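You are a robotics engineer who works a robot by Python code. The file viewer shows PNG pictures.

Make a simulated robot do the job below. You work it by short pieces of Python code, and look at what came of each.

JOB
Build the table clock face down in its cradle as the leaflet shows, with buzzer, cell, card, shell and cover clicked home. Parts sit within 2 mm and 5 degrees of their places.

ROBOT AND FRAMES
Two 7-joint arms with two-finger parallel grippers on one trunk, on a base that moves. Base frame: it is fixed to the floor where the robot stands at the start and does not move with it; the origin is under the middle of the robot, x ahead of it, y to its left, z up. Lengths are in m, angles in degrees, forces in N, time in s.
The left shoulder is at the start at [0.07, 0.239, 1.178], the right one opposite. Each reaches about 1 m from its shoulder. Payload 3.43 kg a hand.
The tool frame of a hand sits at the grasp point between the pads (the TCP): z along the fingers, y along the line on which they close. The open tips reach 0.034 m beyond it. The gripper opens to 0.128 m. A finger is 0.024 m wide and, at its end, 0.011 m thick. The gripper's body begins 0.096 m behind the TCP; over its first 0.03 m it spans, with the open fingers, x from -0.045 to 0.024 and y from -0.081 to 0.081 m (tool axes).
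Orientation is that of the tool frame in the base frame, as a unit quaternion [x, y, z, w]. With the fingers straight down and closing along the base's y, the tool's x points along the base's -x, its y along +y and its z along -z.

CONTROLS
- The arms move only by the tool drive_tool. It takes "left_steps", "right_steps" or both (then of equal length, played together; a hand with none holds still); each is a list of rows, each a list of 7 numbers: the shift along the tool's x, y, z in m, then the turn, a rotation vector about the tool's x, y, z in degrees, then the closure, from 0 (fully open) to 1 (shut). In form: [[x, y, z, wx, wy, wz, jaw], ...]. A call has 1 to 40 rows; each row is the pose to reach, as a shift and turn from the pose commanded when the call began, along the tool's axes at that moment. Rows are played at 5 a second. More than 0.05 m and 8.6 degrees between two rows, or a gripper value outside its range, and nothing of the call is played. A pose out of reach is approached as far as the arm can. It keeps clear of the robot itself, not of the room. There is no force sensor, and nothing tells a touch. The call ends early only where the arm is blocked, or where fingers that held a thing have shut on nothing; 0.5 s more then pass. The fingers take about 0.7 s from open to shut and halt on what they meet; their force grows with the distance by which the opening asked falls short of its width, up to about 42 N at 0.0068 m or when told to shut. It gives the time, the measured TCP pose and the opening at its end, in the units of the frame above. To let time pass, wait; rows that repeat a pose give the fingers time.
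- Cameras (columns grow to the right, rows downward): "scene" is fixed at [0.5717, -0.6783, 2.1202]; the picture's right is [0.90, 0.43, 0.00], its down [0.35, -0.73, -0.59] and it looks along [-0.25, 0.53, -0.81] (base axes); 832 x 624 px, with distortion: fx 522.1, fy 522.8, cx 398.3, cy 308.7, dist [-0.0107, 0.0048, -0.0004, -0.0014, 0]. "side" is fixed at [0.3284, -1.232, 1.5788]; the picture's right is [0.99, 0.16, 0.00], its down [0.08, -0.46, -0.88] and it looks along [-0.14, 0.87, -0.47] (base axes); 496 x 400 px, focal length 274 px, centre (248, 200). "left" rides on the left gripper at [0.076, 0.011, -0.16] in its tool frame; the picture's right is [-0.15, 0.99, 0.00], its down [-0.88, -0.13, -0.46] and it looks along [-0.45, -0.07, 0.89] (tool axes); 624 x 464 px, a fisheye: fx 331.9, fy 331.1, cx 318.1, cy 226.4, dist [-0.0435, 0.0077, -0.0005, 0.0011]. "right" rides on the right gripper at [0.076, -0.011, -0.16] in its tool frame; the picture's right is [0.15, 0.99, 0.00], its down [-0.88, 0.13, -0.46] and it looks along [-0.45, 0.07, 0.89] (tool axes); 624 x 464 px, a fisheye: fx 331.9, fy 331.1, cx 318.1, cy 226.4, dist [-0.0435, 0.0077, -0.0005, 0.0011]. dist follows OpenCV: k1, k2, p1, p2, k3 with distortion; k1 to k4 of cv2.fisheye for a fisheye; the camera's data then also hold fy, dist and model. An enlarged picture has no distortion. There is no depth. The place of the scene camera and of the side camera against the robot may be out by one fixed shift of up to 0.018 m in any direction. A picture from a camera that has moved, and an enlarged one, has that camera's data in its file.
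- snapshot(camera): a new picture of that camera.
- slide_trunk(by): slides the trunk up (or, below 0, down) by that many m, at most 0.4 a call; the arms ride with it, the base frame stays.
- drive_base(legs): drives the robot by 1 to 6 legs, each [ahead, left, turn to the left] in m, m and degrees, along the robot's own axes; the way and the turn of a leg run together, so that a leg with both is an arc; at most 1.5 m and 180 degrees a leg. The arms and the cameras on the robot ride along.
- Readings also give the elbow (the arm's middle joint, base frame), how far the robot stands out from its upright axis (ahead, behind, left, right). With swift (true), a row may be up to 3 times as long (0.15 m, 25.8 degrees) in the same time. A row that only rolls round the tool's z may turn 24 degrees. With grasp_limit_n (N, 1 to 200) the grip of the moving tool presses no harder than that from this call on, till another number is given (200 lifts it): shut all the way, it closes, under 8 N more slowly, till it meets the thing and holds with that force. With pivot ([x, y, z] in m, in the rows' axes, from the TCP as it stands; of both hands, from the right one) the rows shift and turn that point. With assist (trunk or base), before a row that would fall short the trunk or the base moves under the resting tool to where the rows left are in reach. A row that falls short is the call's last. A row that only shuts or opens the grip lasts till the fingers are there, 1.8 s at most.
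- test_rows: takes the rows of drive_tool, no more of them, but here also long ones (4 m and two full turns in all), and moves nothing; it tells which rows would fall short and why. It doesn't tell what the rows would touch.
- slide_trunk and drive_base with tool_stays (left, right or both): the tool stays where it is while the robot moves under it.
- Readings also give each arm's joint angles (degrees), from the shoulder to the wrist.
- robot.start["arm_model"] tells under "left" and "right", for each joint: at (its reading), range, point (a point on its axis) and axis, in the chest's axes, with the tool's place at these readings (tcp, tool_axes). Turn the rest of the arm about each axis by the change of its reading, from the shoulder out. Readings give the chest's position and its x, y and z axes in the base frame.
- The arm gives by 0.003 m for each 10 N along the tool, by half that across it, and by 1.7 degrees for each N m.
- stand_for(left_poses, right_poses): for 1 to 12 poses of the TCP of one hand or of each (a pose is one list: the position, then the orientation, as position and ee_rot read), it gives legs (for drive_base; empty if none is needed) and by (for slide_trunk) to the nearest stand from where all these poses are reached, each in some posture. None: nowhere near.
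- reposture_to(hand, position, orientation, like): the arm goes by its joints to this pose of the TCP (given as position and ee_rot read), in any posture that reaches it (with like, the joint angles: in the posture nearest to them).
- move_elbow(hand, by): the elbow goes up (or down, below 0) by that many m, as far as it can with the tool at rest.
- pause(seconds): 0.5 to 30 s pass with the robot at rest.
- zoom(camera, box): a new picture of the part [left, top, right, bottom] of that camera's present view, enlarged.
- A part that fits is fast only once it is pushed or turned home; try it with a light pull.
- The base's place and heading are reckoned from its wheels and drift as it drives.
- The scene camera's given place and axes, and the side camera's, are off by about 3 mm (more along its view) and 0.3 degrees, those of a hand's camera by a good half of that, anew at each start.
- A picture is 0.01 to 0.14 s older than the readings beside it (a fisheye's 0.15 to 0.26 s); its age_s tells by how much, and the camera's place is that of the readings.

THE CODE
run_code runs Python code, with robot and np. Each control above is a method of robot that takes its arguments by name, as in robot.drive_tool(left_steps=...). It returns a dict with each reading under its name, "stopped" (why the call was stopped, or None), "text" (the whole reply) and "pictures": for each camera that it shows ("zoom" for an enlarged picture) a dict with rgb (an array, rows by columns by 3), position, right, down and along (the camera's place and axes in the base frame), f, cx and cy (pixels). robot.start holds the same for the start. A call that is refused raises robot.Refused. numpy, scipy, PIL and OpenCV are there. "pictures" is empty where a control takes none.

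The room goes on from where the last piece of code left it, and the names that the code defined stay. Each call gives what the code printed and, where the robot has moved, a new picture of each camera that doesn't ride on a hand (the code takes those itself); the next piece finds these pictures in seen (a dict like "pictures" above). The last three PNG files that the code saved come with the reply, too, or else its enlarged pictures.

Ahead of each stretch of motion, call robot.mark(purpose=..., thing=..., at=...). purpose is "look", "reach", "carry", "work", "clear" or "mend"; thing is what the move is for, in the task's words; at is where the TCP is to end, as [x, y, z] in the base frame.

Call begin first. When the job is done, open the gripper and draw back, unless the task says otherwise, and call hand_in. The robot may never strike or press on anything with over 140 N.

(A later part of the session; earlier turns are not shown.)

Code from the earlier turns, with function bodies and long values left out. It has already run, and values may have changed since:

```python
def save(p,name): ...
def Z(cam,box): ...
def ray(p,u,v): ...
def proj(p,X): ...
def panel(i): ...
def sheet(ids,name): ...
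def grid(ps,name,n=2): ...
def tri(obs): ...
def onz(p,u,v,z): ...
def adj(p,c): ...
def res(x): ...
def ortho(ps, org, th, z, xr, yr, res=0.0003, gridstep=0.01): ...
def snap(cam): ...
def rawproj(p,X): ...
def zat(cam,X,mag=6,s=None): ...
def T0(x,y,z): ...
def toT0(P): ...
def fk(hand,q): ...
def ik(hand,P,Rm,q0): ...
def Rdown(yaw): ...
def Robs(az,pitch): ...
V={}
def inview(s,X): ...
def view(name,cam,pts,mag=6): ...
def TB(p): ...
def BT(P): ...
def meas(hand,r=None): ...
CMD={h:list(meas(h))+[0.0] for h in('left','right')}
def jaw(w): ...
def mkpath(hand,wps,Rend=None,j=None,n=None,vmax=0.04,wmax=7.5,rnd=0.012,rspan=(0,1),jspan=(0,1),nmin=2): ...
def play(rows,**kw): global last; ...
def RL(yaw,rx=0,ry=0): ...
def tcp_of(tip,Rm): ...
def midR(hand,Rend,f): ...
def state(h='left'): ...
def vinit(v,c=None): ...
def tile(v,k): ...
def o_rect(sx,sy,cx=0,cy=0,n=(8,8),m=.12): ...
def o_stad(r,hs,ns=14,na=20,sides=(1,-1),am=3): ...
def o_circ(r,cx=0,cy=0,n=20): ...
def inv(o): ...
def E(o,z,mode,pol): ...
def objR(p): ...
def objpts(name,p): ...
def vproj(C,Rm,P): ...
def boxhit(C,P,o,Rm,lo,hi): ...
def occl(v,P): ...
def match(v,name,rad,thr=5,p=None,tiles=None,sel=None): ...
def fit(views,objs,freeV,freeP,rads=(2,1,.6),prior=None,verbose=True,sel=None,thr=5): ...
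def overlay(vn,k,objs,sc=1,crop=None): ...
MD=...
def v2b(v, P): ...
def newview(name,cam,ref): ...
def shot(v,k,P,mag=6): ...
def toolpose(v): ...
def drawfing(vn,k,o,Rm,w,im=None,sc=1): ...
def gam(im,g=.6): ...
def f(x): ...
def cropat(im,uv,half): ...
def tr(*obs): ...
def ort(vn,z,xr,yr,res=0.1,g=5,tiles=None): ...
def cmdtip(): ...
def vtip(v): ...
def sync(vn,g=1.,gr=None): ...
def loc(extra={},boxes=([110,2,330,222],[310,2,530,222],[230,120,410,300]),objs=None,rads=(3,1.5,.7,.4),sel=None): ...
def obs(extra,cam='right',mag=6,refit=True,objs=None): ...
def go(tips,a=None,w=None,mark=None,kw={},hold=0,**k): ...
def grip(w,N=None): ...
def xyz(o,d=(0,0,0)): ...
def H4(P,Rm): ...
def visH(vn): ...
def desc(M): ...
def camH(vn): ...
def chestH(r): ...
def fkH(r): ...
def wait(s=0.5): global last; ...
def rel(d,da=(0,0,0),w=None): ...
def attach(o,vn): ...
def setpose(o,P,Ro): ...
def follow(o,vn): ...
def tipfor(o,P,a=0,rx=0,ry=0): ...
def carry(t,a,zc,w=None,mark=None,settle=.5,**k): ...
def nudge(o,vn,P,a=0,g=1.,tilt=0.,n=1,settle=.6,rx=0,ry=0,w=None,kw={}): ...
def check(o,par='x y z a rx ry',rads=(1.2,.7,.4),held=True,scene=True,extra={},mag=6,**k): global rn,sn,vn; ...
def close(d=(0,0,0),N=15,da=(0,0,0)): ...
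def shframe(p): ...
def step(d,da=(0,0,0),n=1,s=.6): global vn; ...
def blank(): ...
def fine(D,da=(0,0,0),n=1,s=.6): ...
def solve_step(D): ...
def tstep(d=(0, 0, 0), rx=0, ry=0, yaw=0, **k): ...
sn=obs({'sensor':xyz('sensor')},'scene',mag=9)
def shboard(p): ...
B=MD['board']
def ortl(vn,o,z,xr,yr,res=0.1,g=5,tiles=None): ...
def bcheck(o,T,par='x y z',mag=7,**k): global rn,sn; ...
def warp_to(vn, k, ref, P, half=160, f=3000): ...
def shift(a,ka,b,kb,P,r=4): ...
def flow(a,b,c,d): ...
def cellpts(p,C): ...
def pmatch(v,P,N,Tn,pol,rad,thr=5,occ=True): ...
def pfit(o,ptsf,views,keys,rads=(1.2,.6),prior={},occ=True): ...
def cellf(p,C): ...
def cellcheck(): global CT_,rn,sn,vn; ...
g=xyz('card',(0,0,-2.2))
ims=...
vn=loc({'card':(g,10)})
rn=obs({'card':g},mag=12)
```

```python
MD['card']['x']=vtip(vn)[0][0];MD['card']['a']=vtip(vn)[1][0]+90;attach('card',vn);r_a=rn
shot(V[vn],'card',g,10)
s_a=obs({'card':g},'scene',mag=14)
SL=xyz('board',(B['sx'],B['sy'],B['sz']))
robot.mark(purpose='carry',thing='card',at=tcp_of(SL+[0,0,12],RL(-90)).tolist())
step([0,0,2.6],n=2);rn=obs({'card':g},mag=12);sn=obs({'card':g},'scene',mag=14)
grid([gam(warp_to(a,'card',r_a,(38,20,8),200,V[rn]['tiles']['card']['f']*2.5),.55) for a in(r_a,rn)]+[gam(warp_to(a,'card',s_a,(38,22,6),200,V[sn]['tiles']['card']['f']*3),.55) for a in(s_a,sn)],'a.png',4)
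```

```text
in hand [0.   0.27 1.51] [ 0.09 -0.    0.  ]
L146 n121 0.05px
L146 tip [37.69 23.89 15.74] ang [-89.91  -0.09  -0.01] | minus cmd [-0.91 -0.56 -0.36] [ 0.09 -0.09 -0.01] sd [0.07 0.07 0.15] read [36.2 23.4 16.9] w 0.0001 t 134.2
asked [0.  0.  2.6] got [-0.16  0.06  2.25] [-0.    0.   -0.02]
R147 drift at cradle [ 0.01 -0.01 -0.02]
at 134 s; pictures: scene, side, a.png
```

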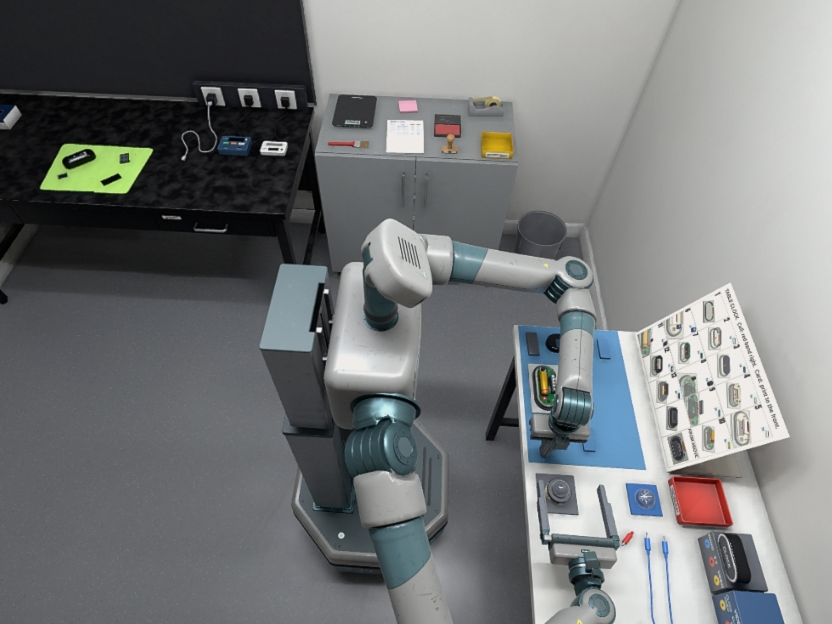

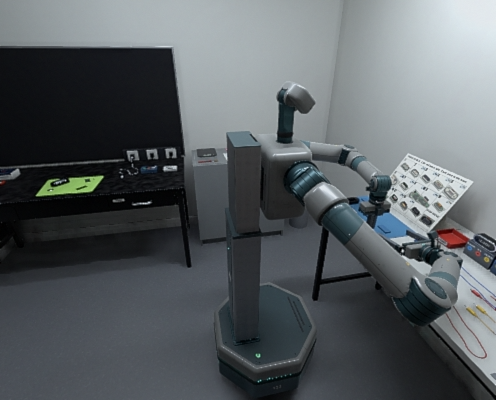

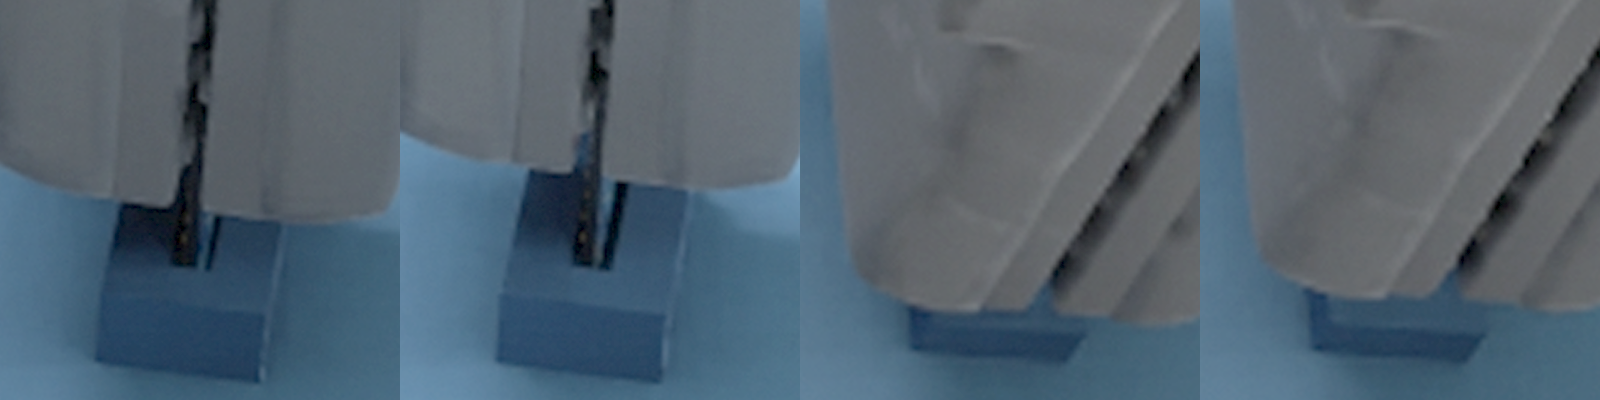

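```python
t0,_=cmdtip();go([t0+[0,0,22]],vmax=.008);wait(.5)
vn=loc();follow('card',vn);P=xyz('card',(0,0,-8))
rn=obs({'card':P,'stand':[38,24,4]},mag=12);sn=obs({'card':P},'scene',mag=14);dn=obs({'card':P},'side',mag=10)
grid([gam(V[rn]['tiles']['card']['rgb'],.7),gam(V[dn]['tiles']['card']['rgb'],.7)],'a.png')
```

```text
L149 n129 0.06px
L149 tip [37.72 23.   37.33] ang [-89.91  -0.09  -0.02] | minus cmd [-0.88 -1.45 -0.77] [ 0.09 -0.09 -0.02] sd [0.09 0.09 0.17] read [37.  23.5 38.9] w 0.0001 t 136.0
R150 drift at cradle [-0.04 -0.16  0.01]
at 136 s; pictures: scene, side, a.png
```

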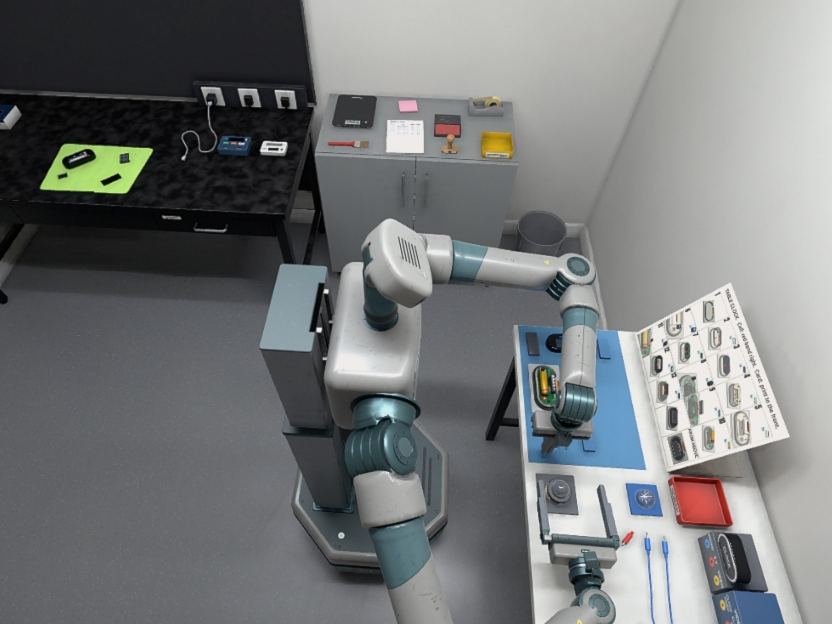

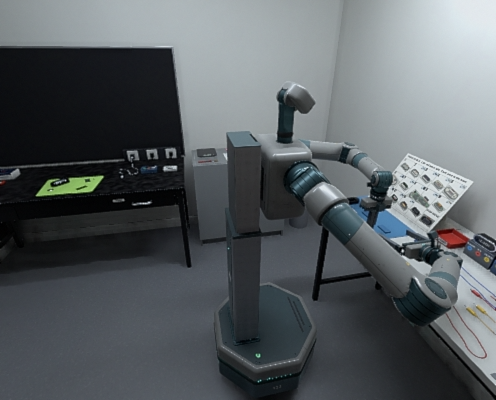

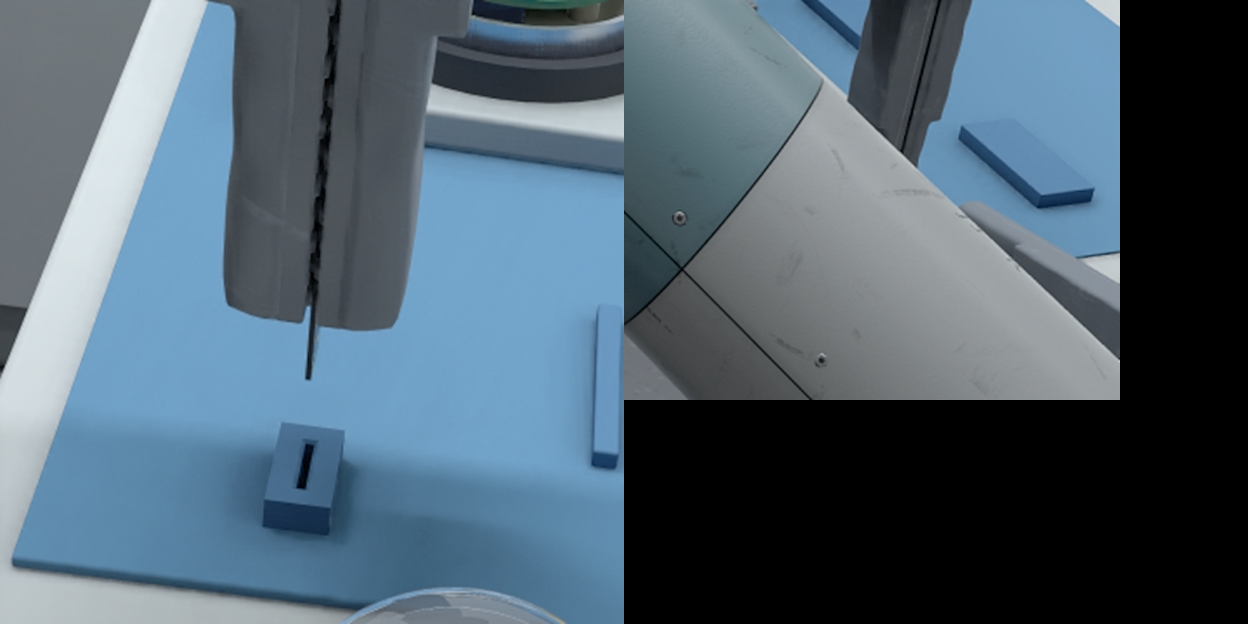

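```python
def onY(p,u,v,y): d=ray(p,u+.5,v+.5);return p['position']+d*(y-p['position'][1])/d[1]
Pb=xyz('card',(0,-5.3,-14.8));print(Pb,onY(tile(rn,'card'),308,379,Pb[1]))
t,a=tipfor('card',SL+[0,0,15+2.6],B['a']);print(t,a)
t0,_=cmdtip();t=t+[.8,.8,.4]
go([[45,70,72],[t[0],t[1],74],t],[a[0],0,0],rnd=.008,vmax=.025);wait(.5)
def cardcheck(refit=True):
    global rn,sn,SL
    follow('card',vn);rn=obs({'card':xyz('board',(5,-20,10))},mag=12);sn=obs({'card':xyz('board',(0,-15,5))},'scene',mag=10)
    if refit: fit([vn,rn,sn],['board'],[],{'board':'x y a'},rads=(1,.5,.4))
    SL=xyz('board',(B['sx'],B['sy'],B['sz']));print('card foot - mouth',(xyz('card',(0,0,-15))-SL).round(2),'yaw',round(MD['card']['a']-B['a'],2),'tips over board',round(vtip(vn)[0][2]-B['z'],2))
    grid([gam(warp_to(rn,'card',rn,SL+[0,0,4],280,9000),.5),gam(warp_to(sn,'card',sn,SL+[0,0,4],280,16000),.6)],'a.png')
vn=loc();cardcheck()
```

```text
[37.7346 17.9728 24.0423] [37.7551 17.9728 23.804 ]
[ 65.5653 198.447   46.8534] [-90.0625  -0.0908   0.0019]
L153 n223 0.10px
L153 tip [ 64.43 198.51  46.29] ang [-89.91  -0.09  -0.05] | minus cmd [-1.93 -0.73 -0.96] [ 0.15 -0.09 -0.05] sd [0.04 0.06 0.09] read [ 64.  198.4  46.9] w 0.0001 t 139.4
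R154 drift at cradle [-0.01  0.22 -0.03]
L153 n30 0.56px | R154 n66 0.29px | S155 n43 0.29px
board x=60.40(0.03) y=213.76(0.06) a=-0.15(0.07)
card foot - mouth [-1.13  0.06  2.04] yaw 0.24 tips over board 22.84
at 139 s; pictures: scene, side, a.png
```

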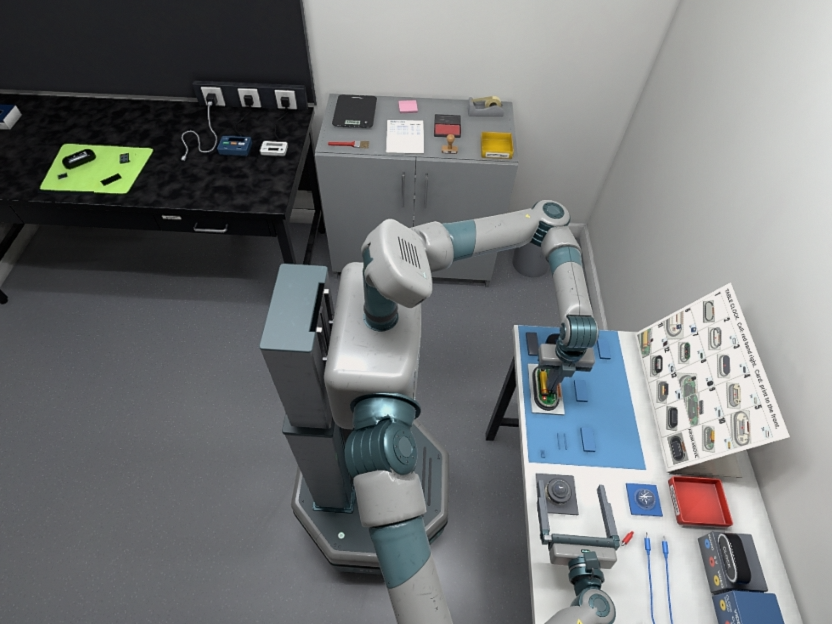

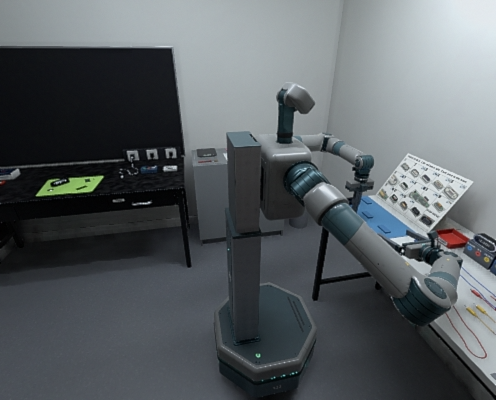

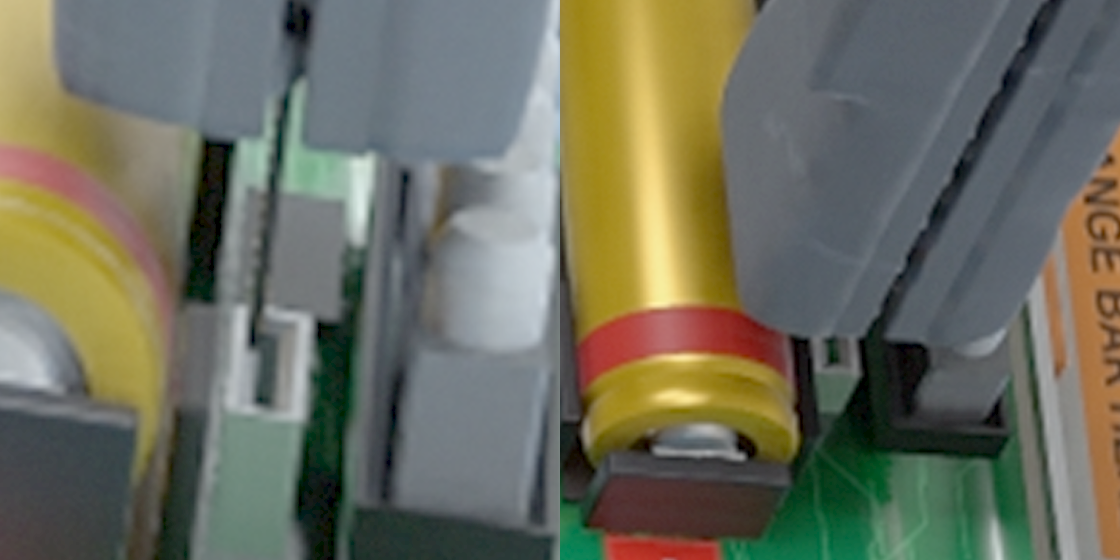

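```python
step([.85,0,-1.4]);cardcheck(False)
```

```text
L156 n225 0.10px
L156 tip [ 65.95 198.08  44.74] ang [-89.91  -0.08  -0.05] | minus cmd [-1.26 -1.16 -1.12] [ 0.15 -0.08 -0.05] sd [0.04 0.06 0.09] read [ 66.  197.6  46. ] w 0.0001 t 140.8
asked [ 0.85  0.   -1.4 ] got [ 1.52 -0.43 -1.55] [-0.  0. -0.]
R157 drift at cradle [ 0.02 -0.01 -0.01]
card foot - mouth [ 0.39 -0.37  0.48] yaw 0.24 tips over board 21.29
at 141 s; pictures: scene, side, a.png
```

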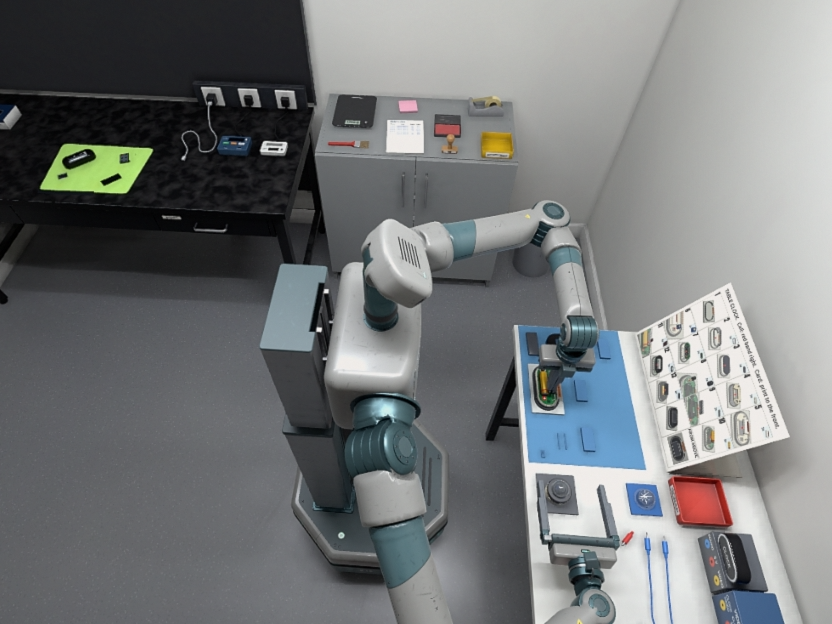

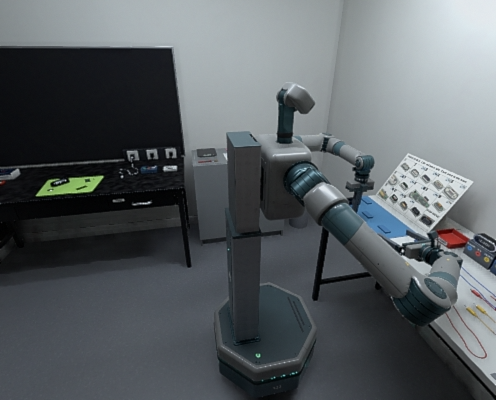

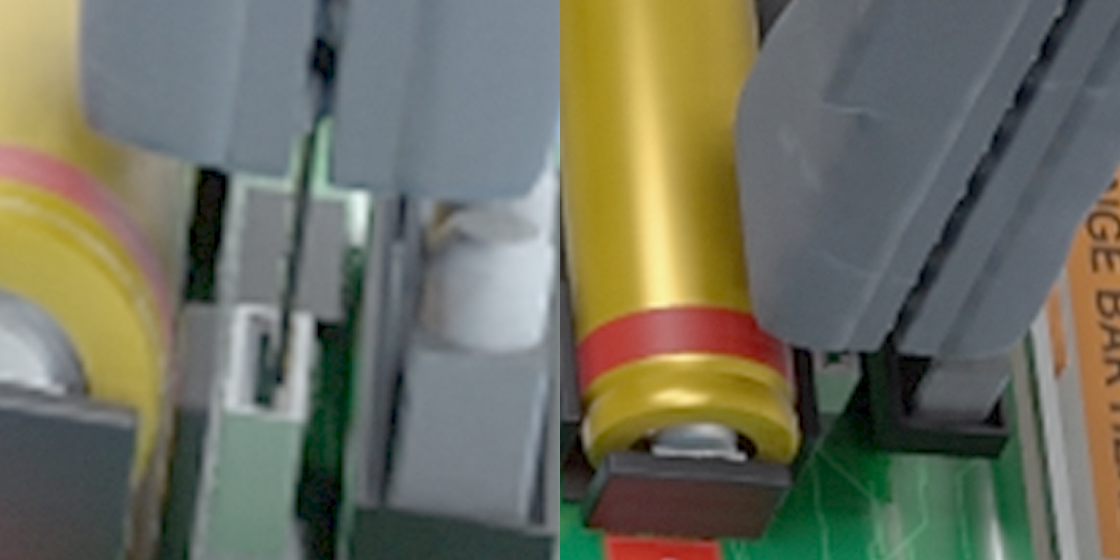

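```python
step([-.1,.05,-1.2]);cardcheck(False)
```

```text
L159 n223 0.10px
L159 tip [ 65.86 198.11  44.02] ang [-89.91  -0.09  -0.06] | minus cmd [-1.25 -1.18 -0.63] [ 0.15 -0.09 -0.06] sd [0.04 0.06 0.09] read [ 66.1 198.   45.4] w 0.0001 t 141.7
asked [-0.1   0.05 -1.2 ] got [-0.09  0.03 -0.72] [-0. -0. -0.]
R160 drift at cradle [-0.01  0.02  0.  ]
card foot - mouth [ 0.3  -0.34 -0.23] yaw 0.24 tips over board 20.57
at 142 s; pictures: scene, side, a.png
```

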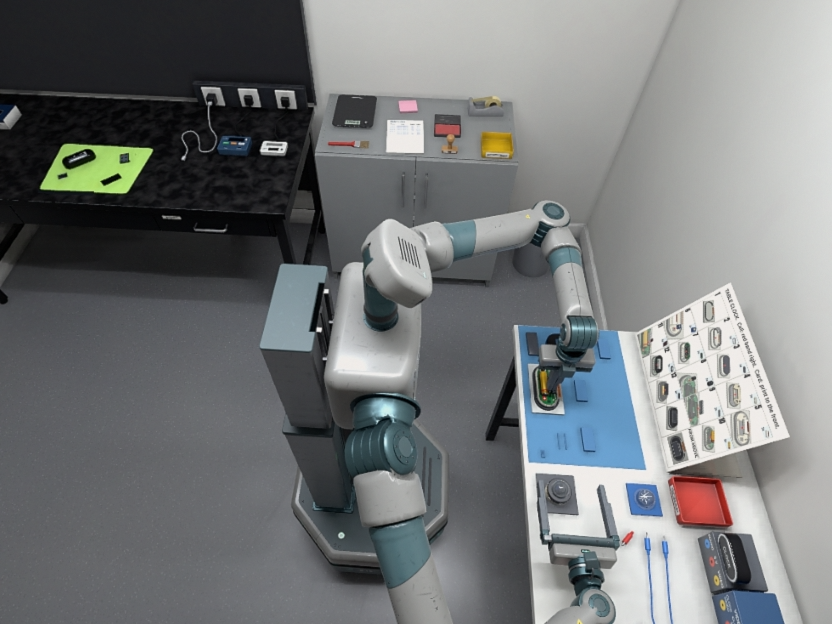

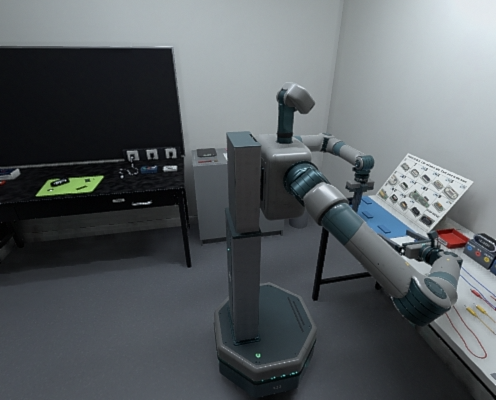

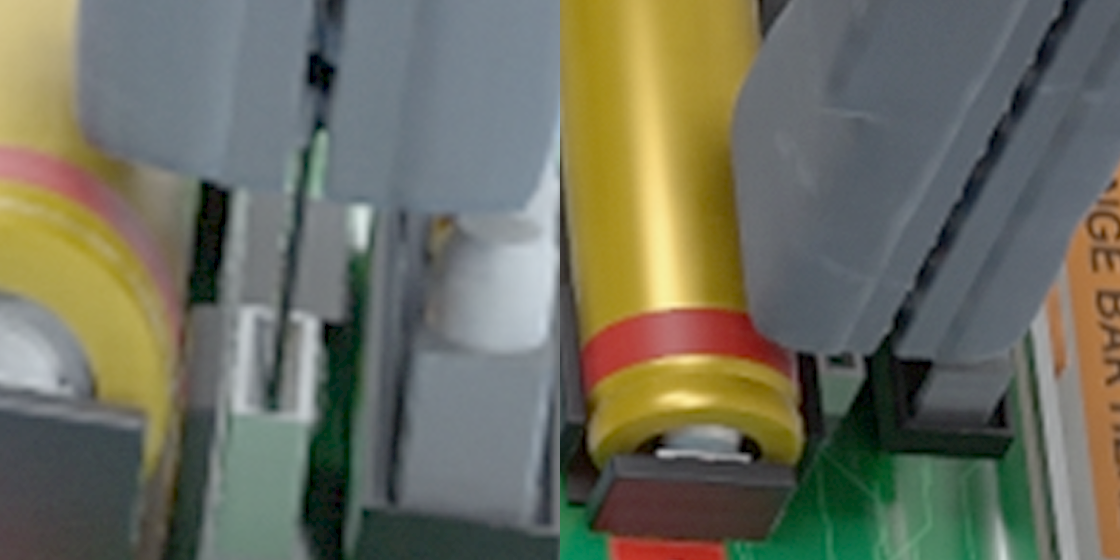

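```python
step([-.1,.05,-1.1]);cardcheck()
```

```text
L162 n220 0.10px
L162 tip [ 65.79 198.13  43.32] ang [-89.91  -0.1   -0.07] | minus cmd [-1.23 -1.22 -0.23] [ 0.15 -0.1  -0.07] sd [0.04 0.06 0.09] read [ 64.5 197.8  44.5] w 0.0001 t 142.6
asked [-0.1   0.05 -1.1 ] got [-0.07  0.02 -0.7 ] [ 0.   -0.01 -0.02]
R163 drift at cradle [-0.01 -0.01 -0.01]
L162 n28 0.60px | R163 n68 0.31px | S164 n40 0.22px
board x=60.66(0.03) y=213.65(0.06) a=0.09(0.07)
card foot - mouth [-0.09 -0.25 -0.93] yaw 0.0 tips over board 19.87
at 143 s; pictures: scene, side, a.png
```

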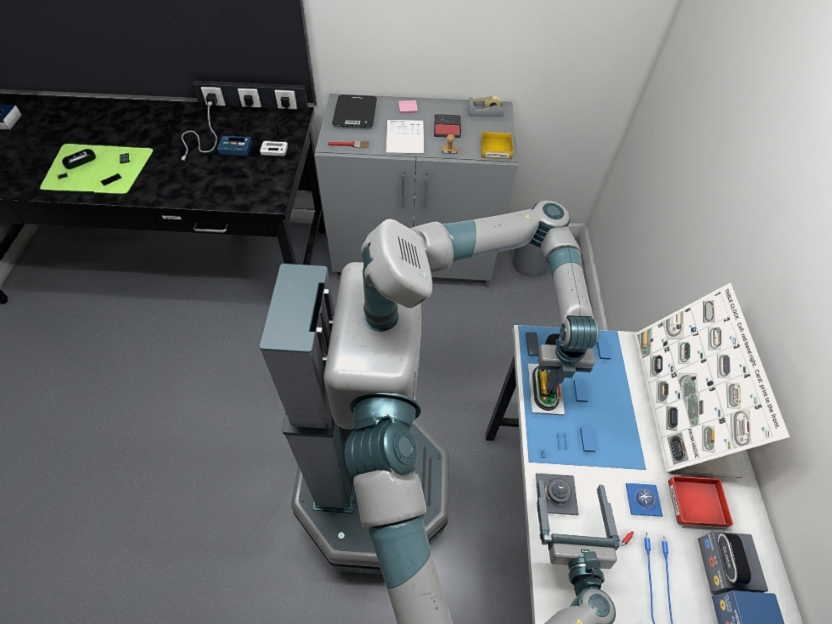

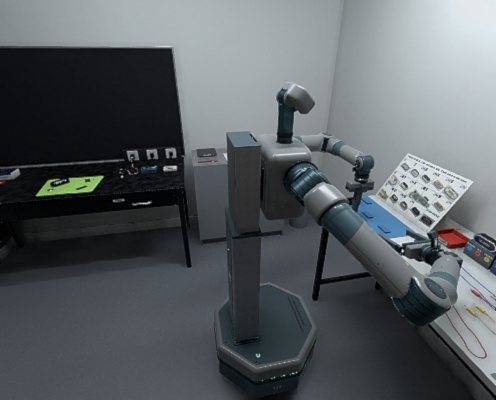

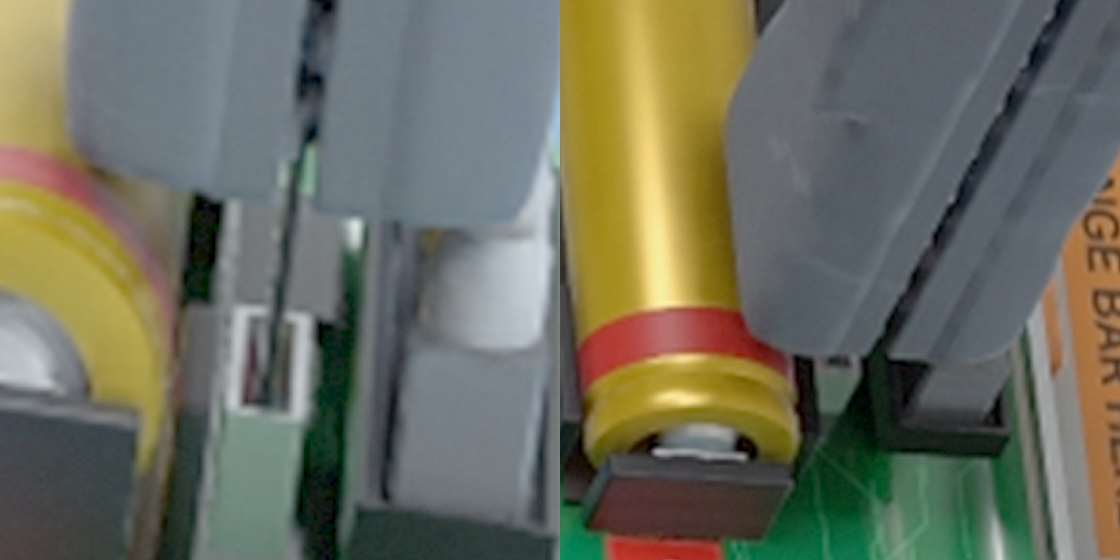

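```python
step([-.05,.02,-.6]);cardcheck(False)
```

```text
L165 n223 0.09px
L165 tip [ 66.33 198.28  42.53] ang [-89.91  -0.09  -0.07] | minus cmd [-0.63 -1.09 -0.42] [ 0.15 -0.09 -0.07] sd [0.04 0.06 0.09] read [ 66.3 197.2  44.1] w 0.0001 t 143.8
asked [-0.05  0.02 -0.6 ] got [ 0.54  0.15 -0.79] [-0.    0.01 -0.  ]
R166 drift at cradle [-0.02  0.03  0.02]
card foot - mouth [ 0.45 -0.1  -1.72] yaw 0.0 tips over board 19.08
at 144 s; pictures: scene, side, a.png
```

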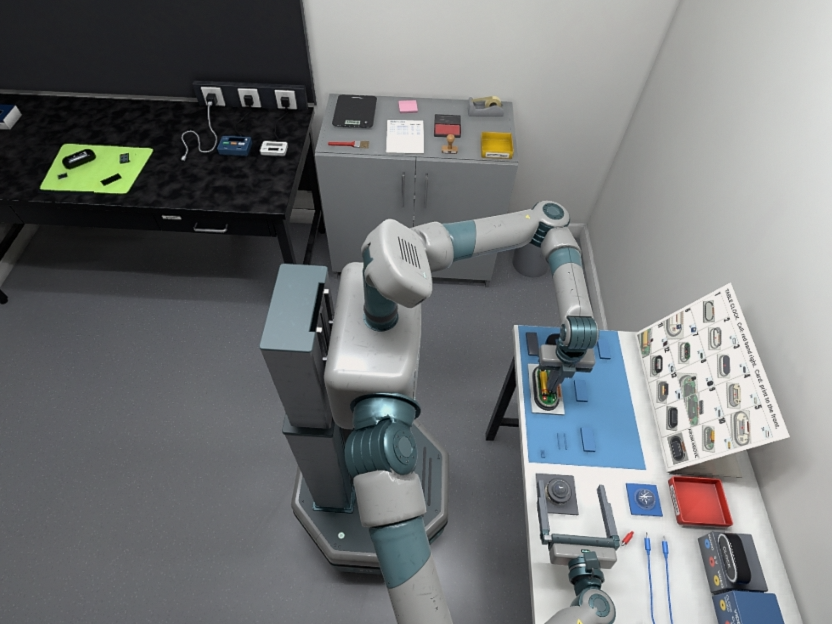

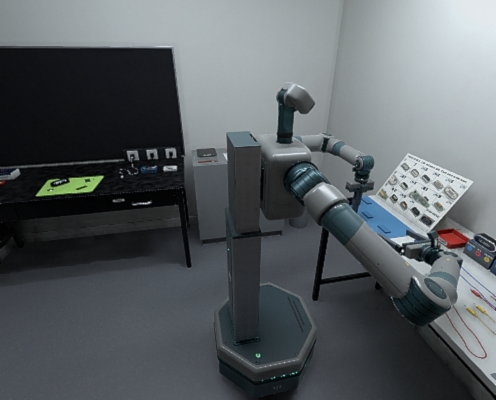

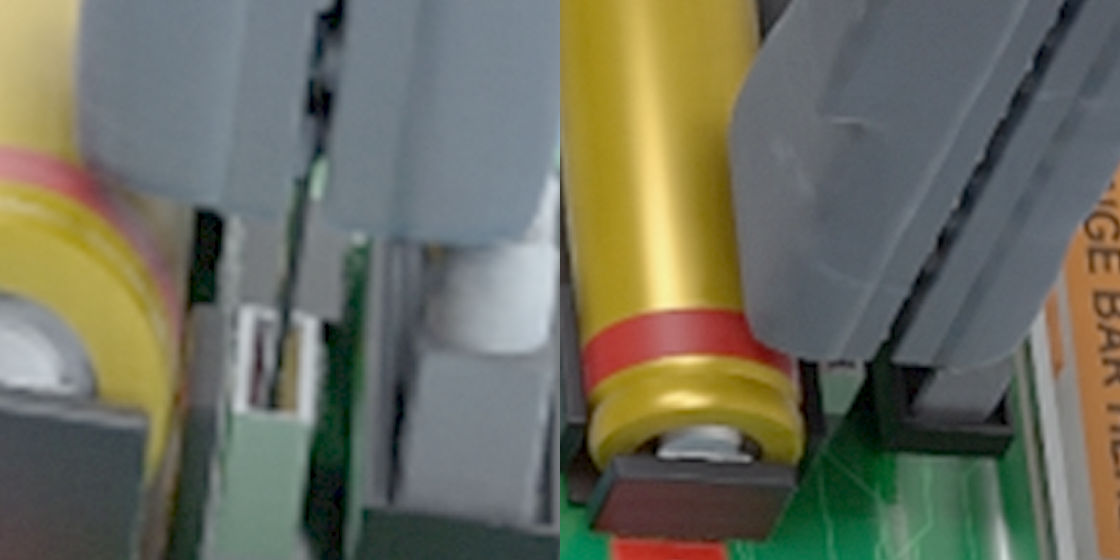

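```python
robot.mark(purpose='clear',thing='card',at=CMD['left'][0].tolist())
grip(13);wait(.5)
vn=loc({'card':(SL+[0,0,5],10)});cardcheck()
grid([gam(V[vn]['tiles']['card']['rgb'],.6)],'b.png',1)
```

```text
width 0.0129
L168 n212 0.09px
L168 tip [ 66.52 198.38  42.95] ang [-89.9   -0.01  -0.03] | minus cmd [-0.45 -0.99 -0.  ] [ 0.16 -0.01 -0.03] sd [0.04 0.06 0.09] read [ 66.6 197.3  44.5] w 0.0129 t 144.9
R169 drift at cradle [ 0.05 -0.02  0.02]
L168 n38 0.62px | R169 n24 0.55px | S170 n18 0.50px
board x=60.58(0.05) y=213.35(0.04) a=0.41(0.10)
card foot - mouth [ 0.62  0.3  -1.3 ] yaw -0.31 tips over board 19.5
at 145 s; pictures: scene, side, a.png, b.png
```

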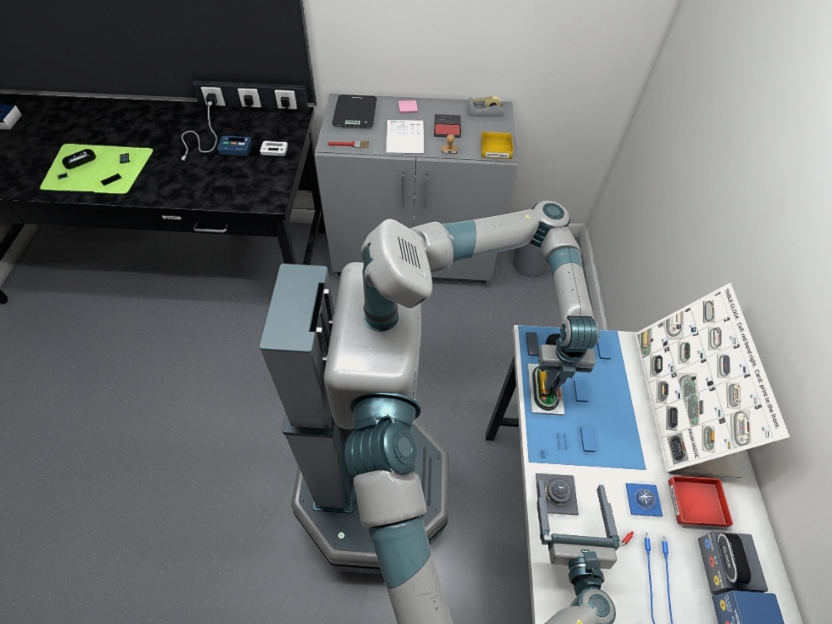

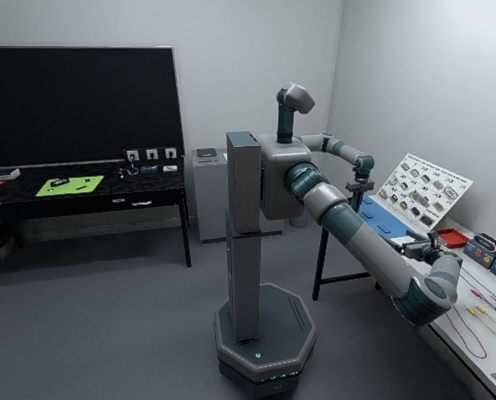

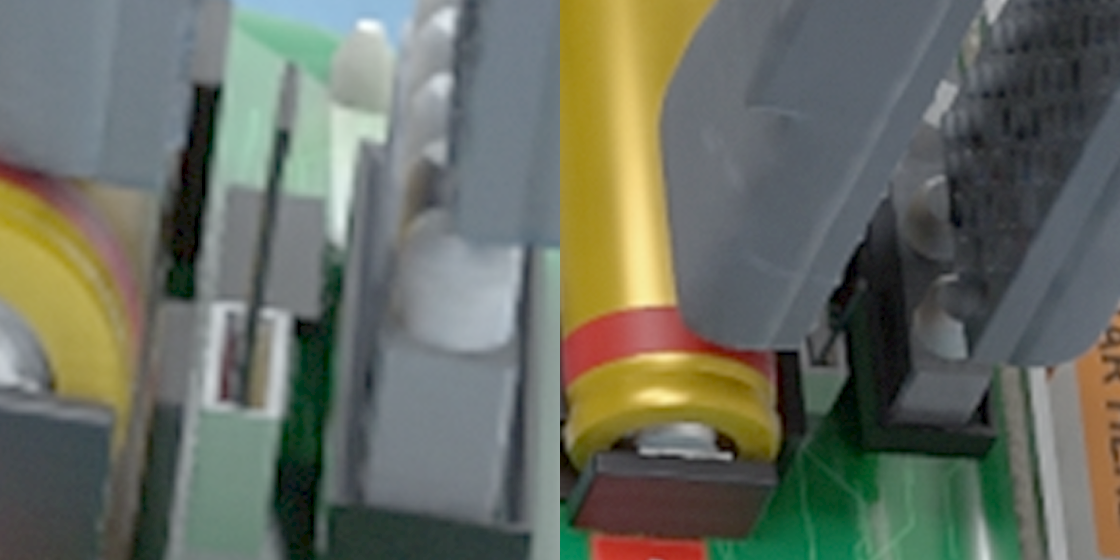

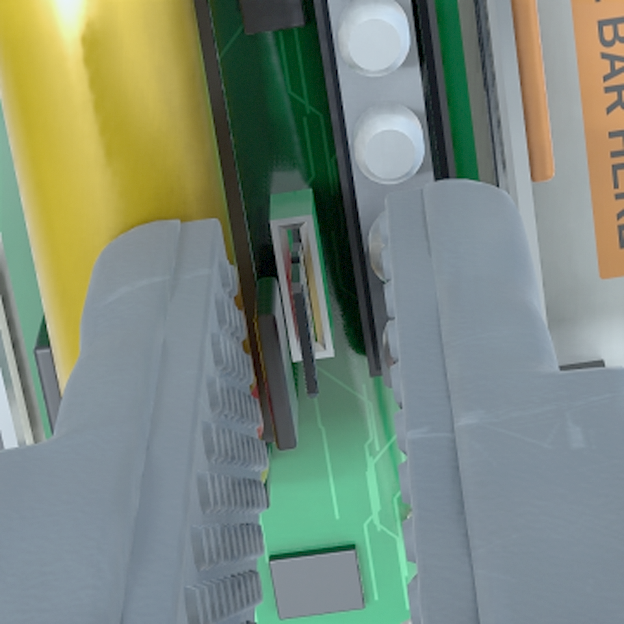

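```python
B.update(x=59.4,a=0);fit([vn,rn,sn],['board'],[],{'board':'x y a'},rads=(1.5,1,.5,.4))
def unwarp(vn,P,half,f,u,v):
    x=vproj(V[vn]['C'],V[vn]['R'],np.array([P],float))[0][0];return dict(position=V[vn]['C'],right=V[vn]['R'][:,0],down=V[vn]['R'][:,1],along=V[vn]['R'][:,2],f=f,cx=half-x[0]*f,cy=half-x[1]*f),u,v
X,e=tri([unwarp(rn,SL+[0,0,4],280,9000,285,130),(tile(vn,'card'),313.5,394)]);print(X,e,objR(B).T@(X-xyz('board')))
setpose('buttons',xyz('board',(15.4,0.3,12.4)),np.eye(3));fit([vn,rn,sn],['buttons','ring'],[],{'buttons':'x y a','ring':'x y a'},rads=(1,.5));print(objR(B).T@(xyz('buttons')-xyz('board')))
grid([overlay(vn,'w2',['board','ring','buttons'])],'a.png',1)
```

```text
L168 n53 0.45px | R169 n60 0.33px | S170 n38 0.21px
board x=59.57(0.03) y=213.36(0.03) a=-0.29(0.07)
[ 64.9903 193.4345  44.2479] [0.027050247819654316, 0.027050247819644737] [  5.5236 -19.9018  20.7979]
L168 n71 0.20px | R169 n67 0.19px | S170 n57 0.32px
buttons x=75.38(0.09) y=213.23(0.05) a=1.63(0.38)
ring x=59.53(0.02) y=212.46(0.05) a=-0.11(0.05)
[15.8088 -0.0558 12.4   ]
at 145 s; pictures: a.png
```

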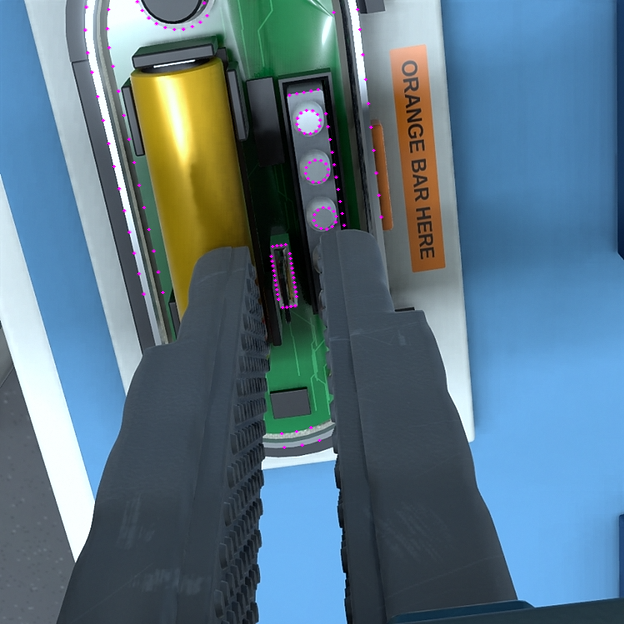

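```python
t0=vtip(vn)[0];D=xyz('board',(17.3,-15,22.8))-t0;print(D)
robot.mark(purpose='work',thing='card',at=tcp_of(xyz('board',(17.3,-15,15)),RL(-90)).tolist())
play(dict(left=[rel([0,0,2.5]),rel([2.5,0,5]),rel([D[0]-2,D[1],5.5]),rel([D[0],D[1],4.5]),rel(D)]));wait(.5)
vn=loc();print(objR(B).T@(vtip(vn)[0]-xyz('board')))
def cardpic():
    global rn,sn
    rn=obs({'card':xyz('board',(5,-20,10))},mag=12);sn=obs({'card':xyz('board',(0,-15,5))},'scene',mag=10)
    grid([gam(warp_to(rn,'card',rn,SL+[0,0,4],280,9000),.5),gam(warp_to(sn,'card',sn,SL+[0,0,4],280,16000),.6)],'a.png')
cardpic()
```

```text
[10.2723 -0.1022  3.2985]
L171 n199 0.10px
L171 tip [ 75.72 198.4   44.84] ang [-89.92  -0.05  -0.01] | minus cmd [-1.52 -0.87 -1.42] [ 0.14 -0.05 -0.01] sd [0.05 0.06 0.09] read [ 74.5 198.7  46.6] w 0.0132 t 146.8
[ 16.2284 -14.8819  21.3851]
R172 drift at cradle [ 0.01  0.08 -0.03]
at 147 s; pictures: scene, side, a.png
```

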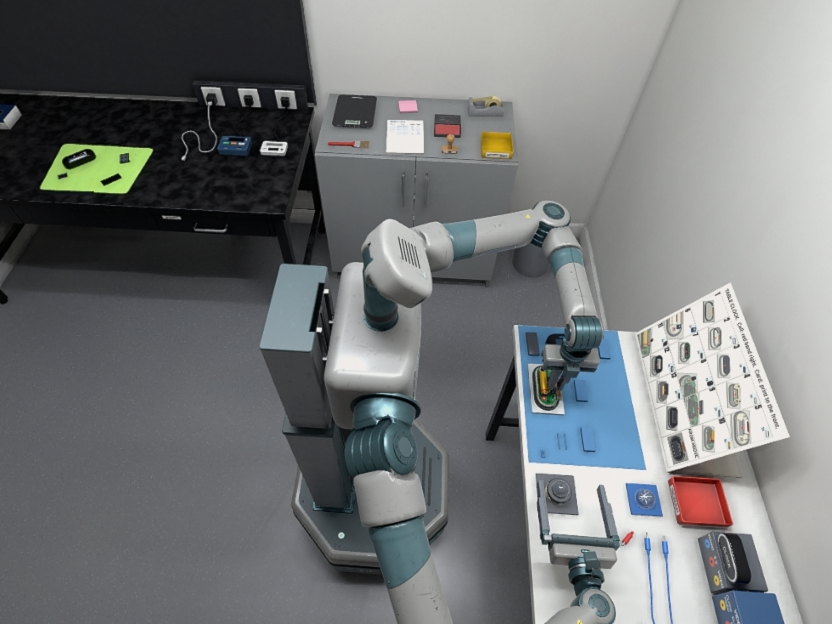

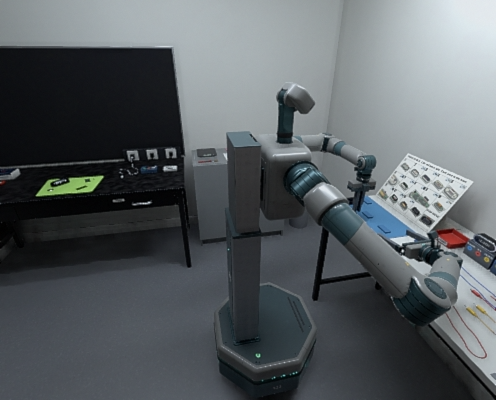

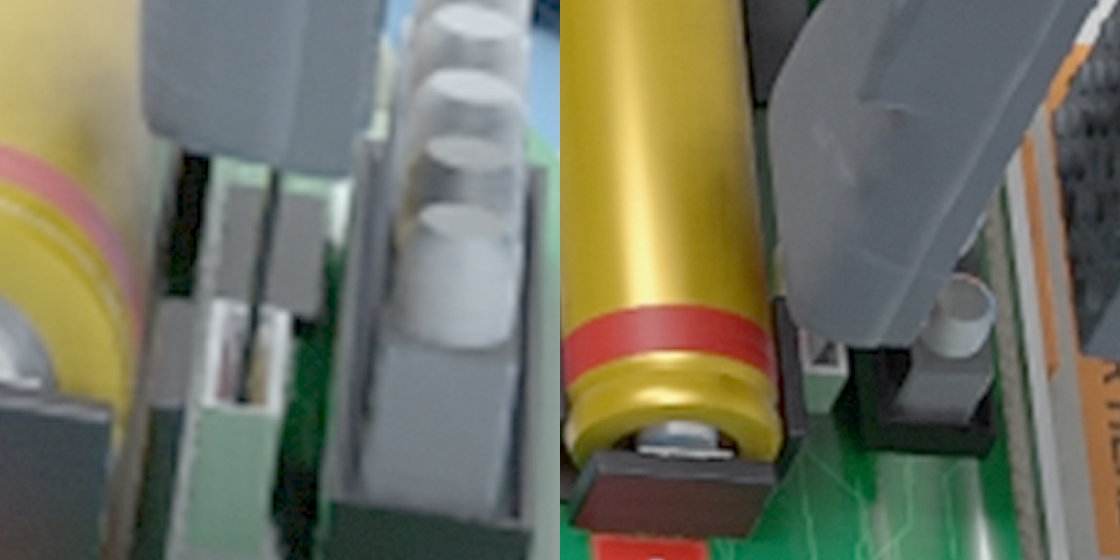

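```python
play(dict(left=[rel([.9,0,-.3]),rel([.9,0,-2]),rel([.9,0,-4])]));wait(.5)
vn=loc();print(objR(B).T@(vtip(vn)[0]-xyz('board')));cardpic()
```

```text
L174 n205 0.09px
L174 tip [ 77.76 198.23  42.63] ang [-89.91   0.01  -0.02] | minus cmd [-0.37 -1.03  0.38] [ 0.16  0.01 -0.02] sd [0.05 0.06 0.08] read [ 77.9 197.6  44.4] w 0.0131 t 148.3
[ 18.2717 -15.0364  19.1825]
R175 drift at cradle [ 0.04 -0.16  0.02]
at 148 s; pictures: scene, side, a.png
```

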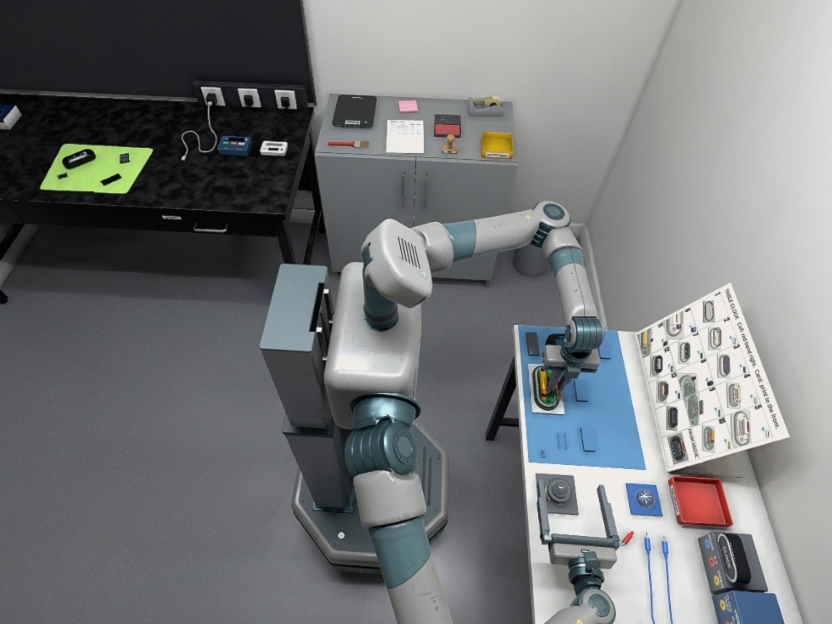

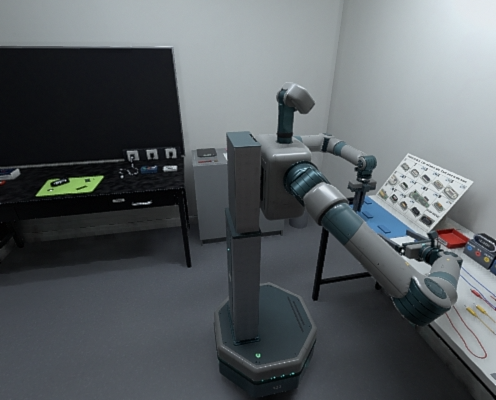

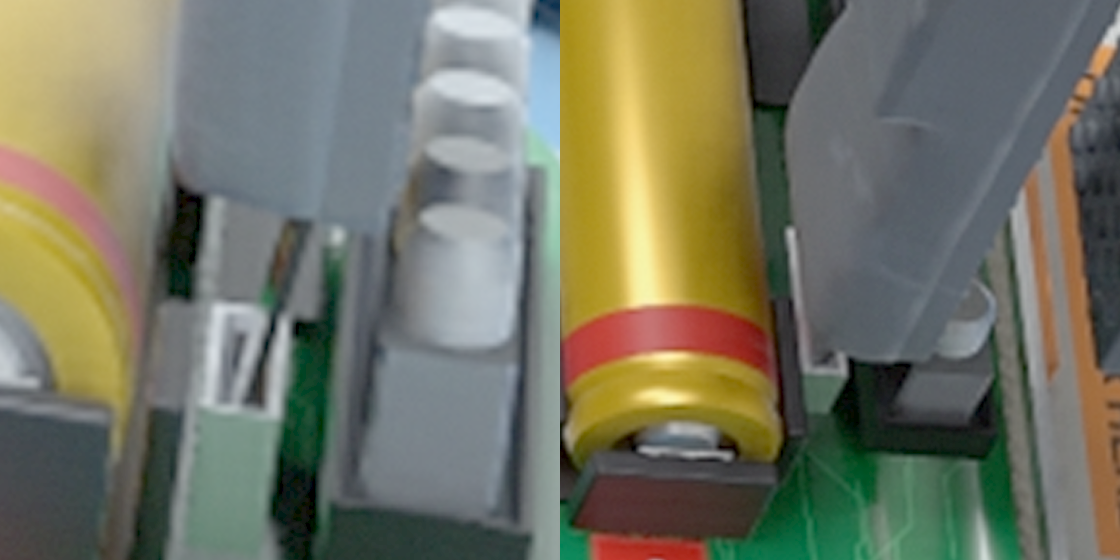

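```python
step([-1.3,0,0],n=2);print(objR(B).T@(vtip(vn)[0]-xyz('board')));cardpic()
```

```text
L177 n206 0.10px
L177 tip [ 76.58 198.22  42.9 ] ang [-89.92  -0.02  -0.01] | minus cmd [-0.26 -1.05  0.64] [ 0.14 -0.02 -0.01] sd [0.05 0.06 0.09] read [ 76.6 197.6  43.6] w 0.0132 t 149.5
asked [-1.3  0.   0. ] got [-1.19 -0.02  0.26] [-0.02 -0.04  0.  ]
[ 17.0848 -15.061   19.4461]
R178 drift at cradle [-0.05  0.   -0.08]
at 149 s; pictures: scene, side, a.png
```

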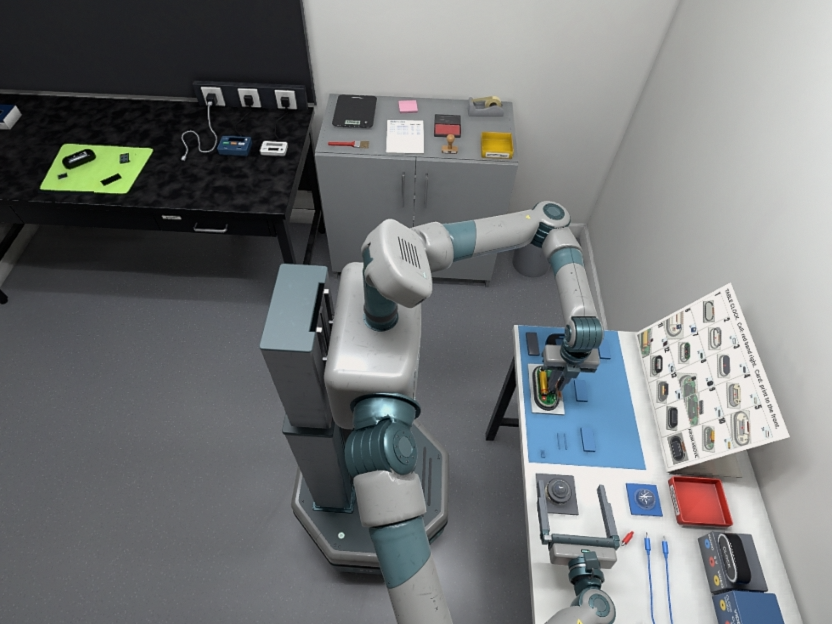

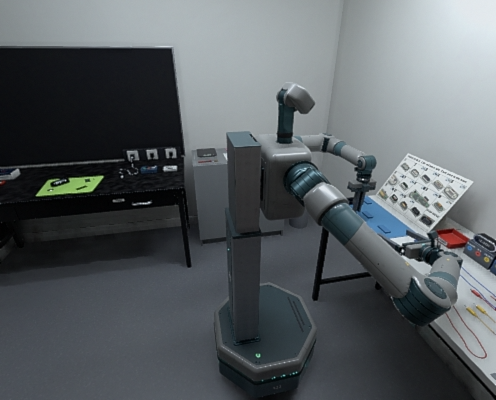

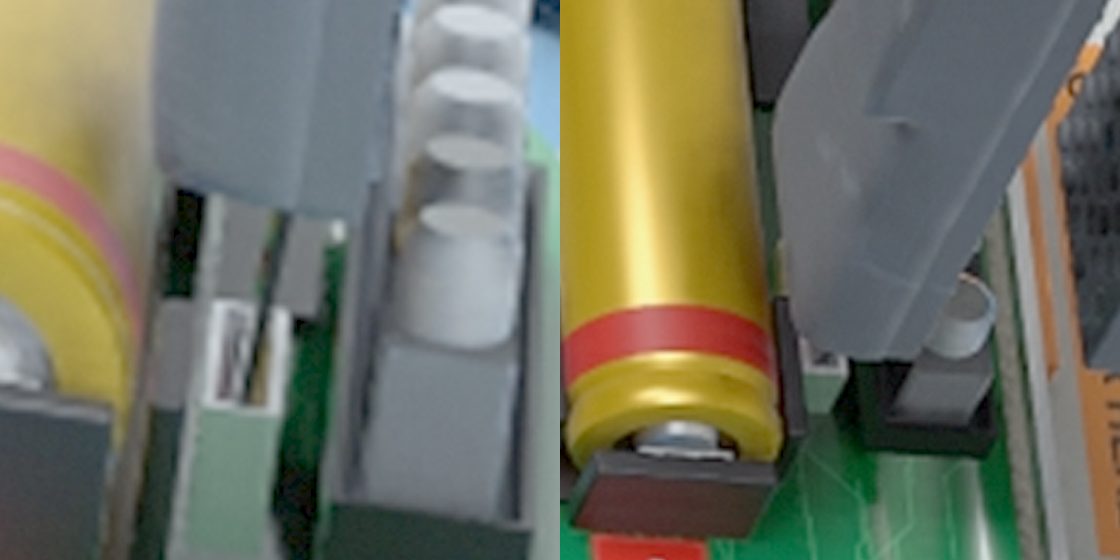

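```python
play(dict(left=[rel([-.8,0,-.3]),rel([-.8,0,-1.3]),rel([-.8,0,-2.5])]));wait(.5)
vn=loc();print(objR(B).T@(vtip(vn)[0]-xyz('board')));cardpic()
```

```text
L180 n201 0.09px
L180 tip [ 75.4  198.32  40.63] ang [-89.91  -0.03  -0.  ] | minus cmd [-0.63 -0.94  0.87] [ 0.15 -0.03 -0.  ] sd [0.05 0.06 0.09] read [ 74.4 197.8  42. ] w 0.0132 t 151.0
[ 15.9119 -14.9584  17.1769]
R181 drift at cradle [ 0.05 -0.02  0.04]
at 151 s; pictures: scene, side, a.png
```

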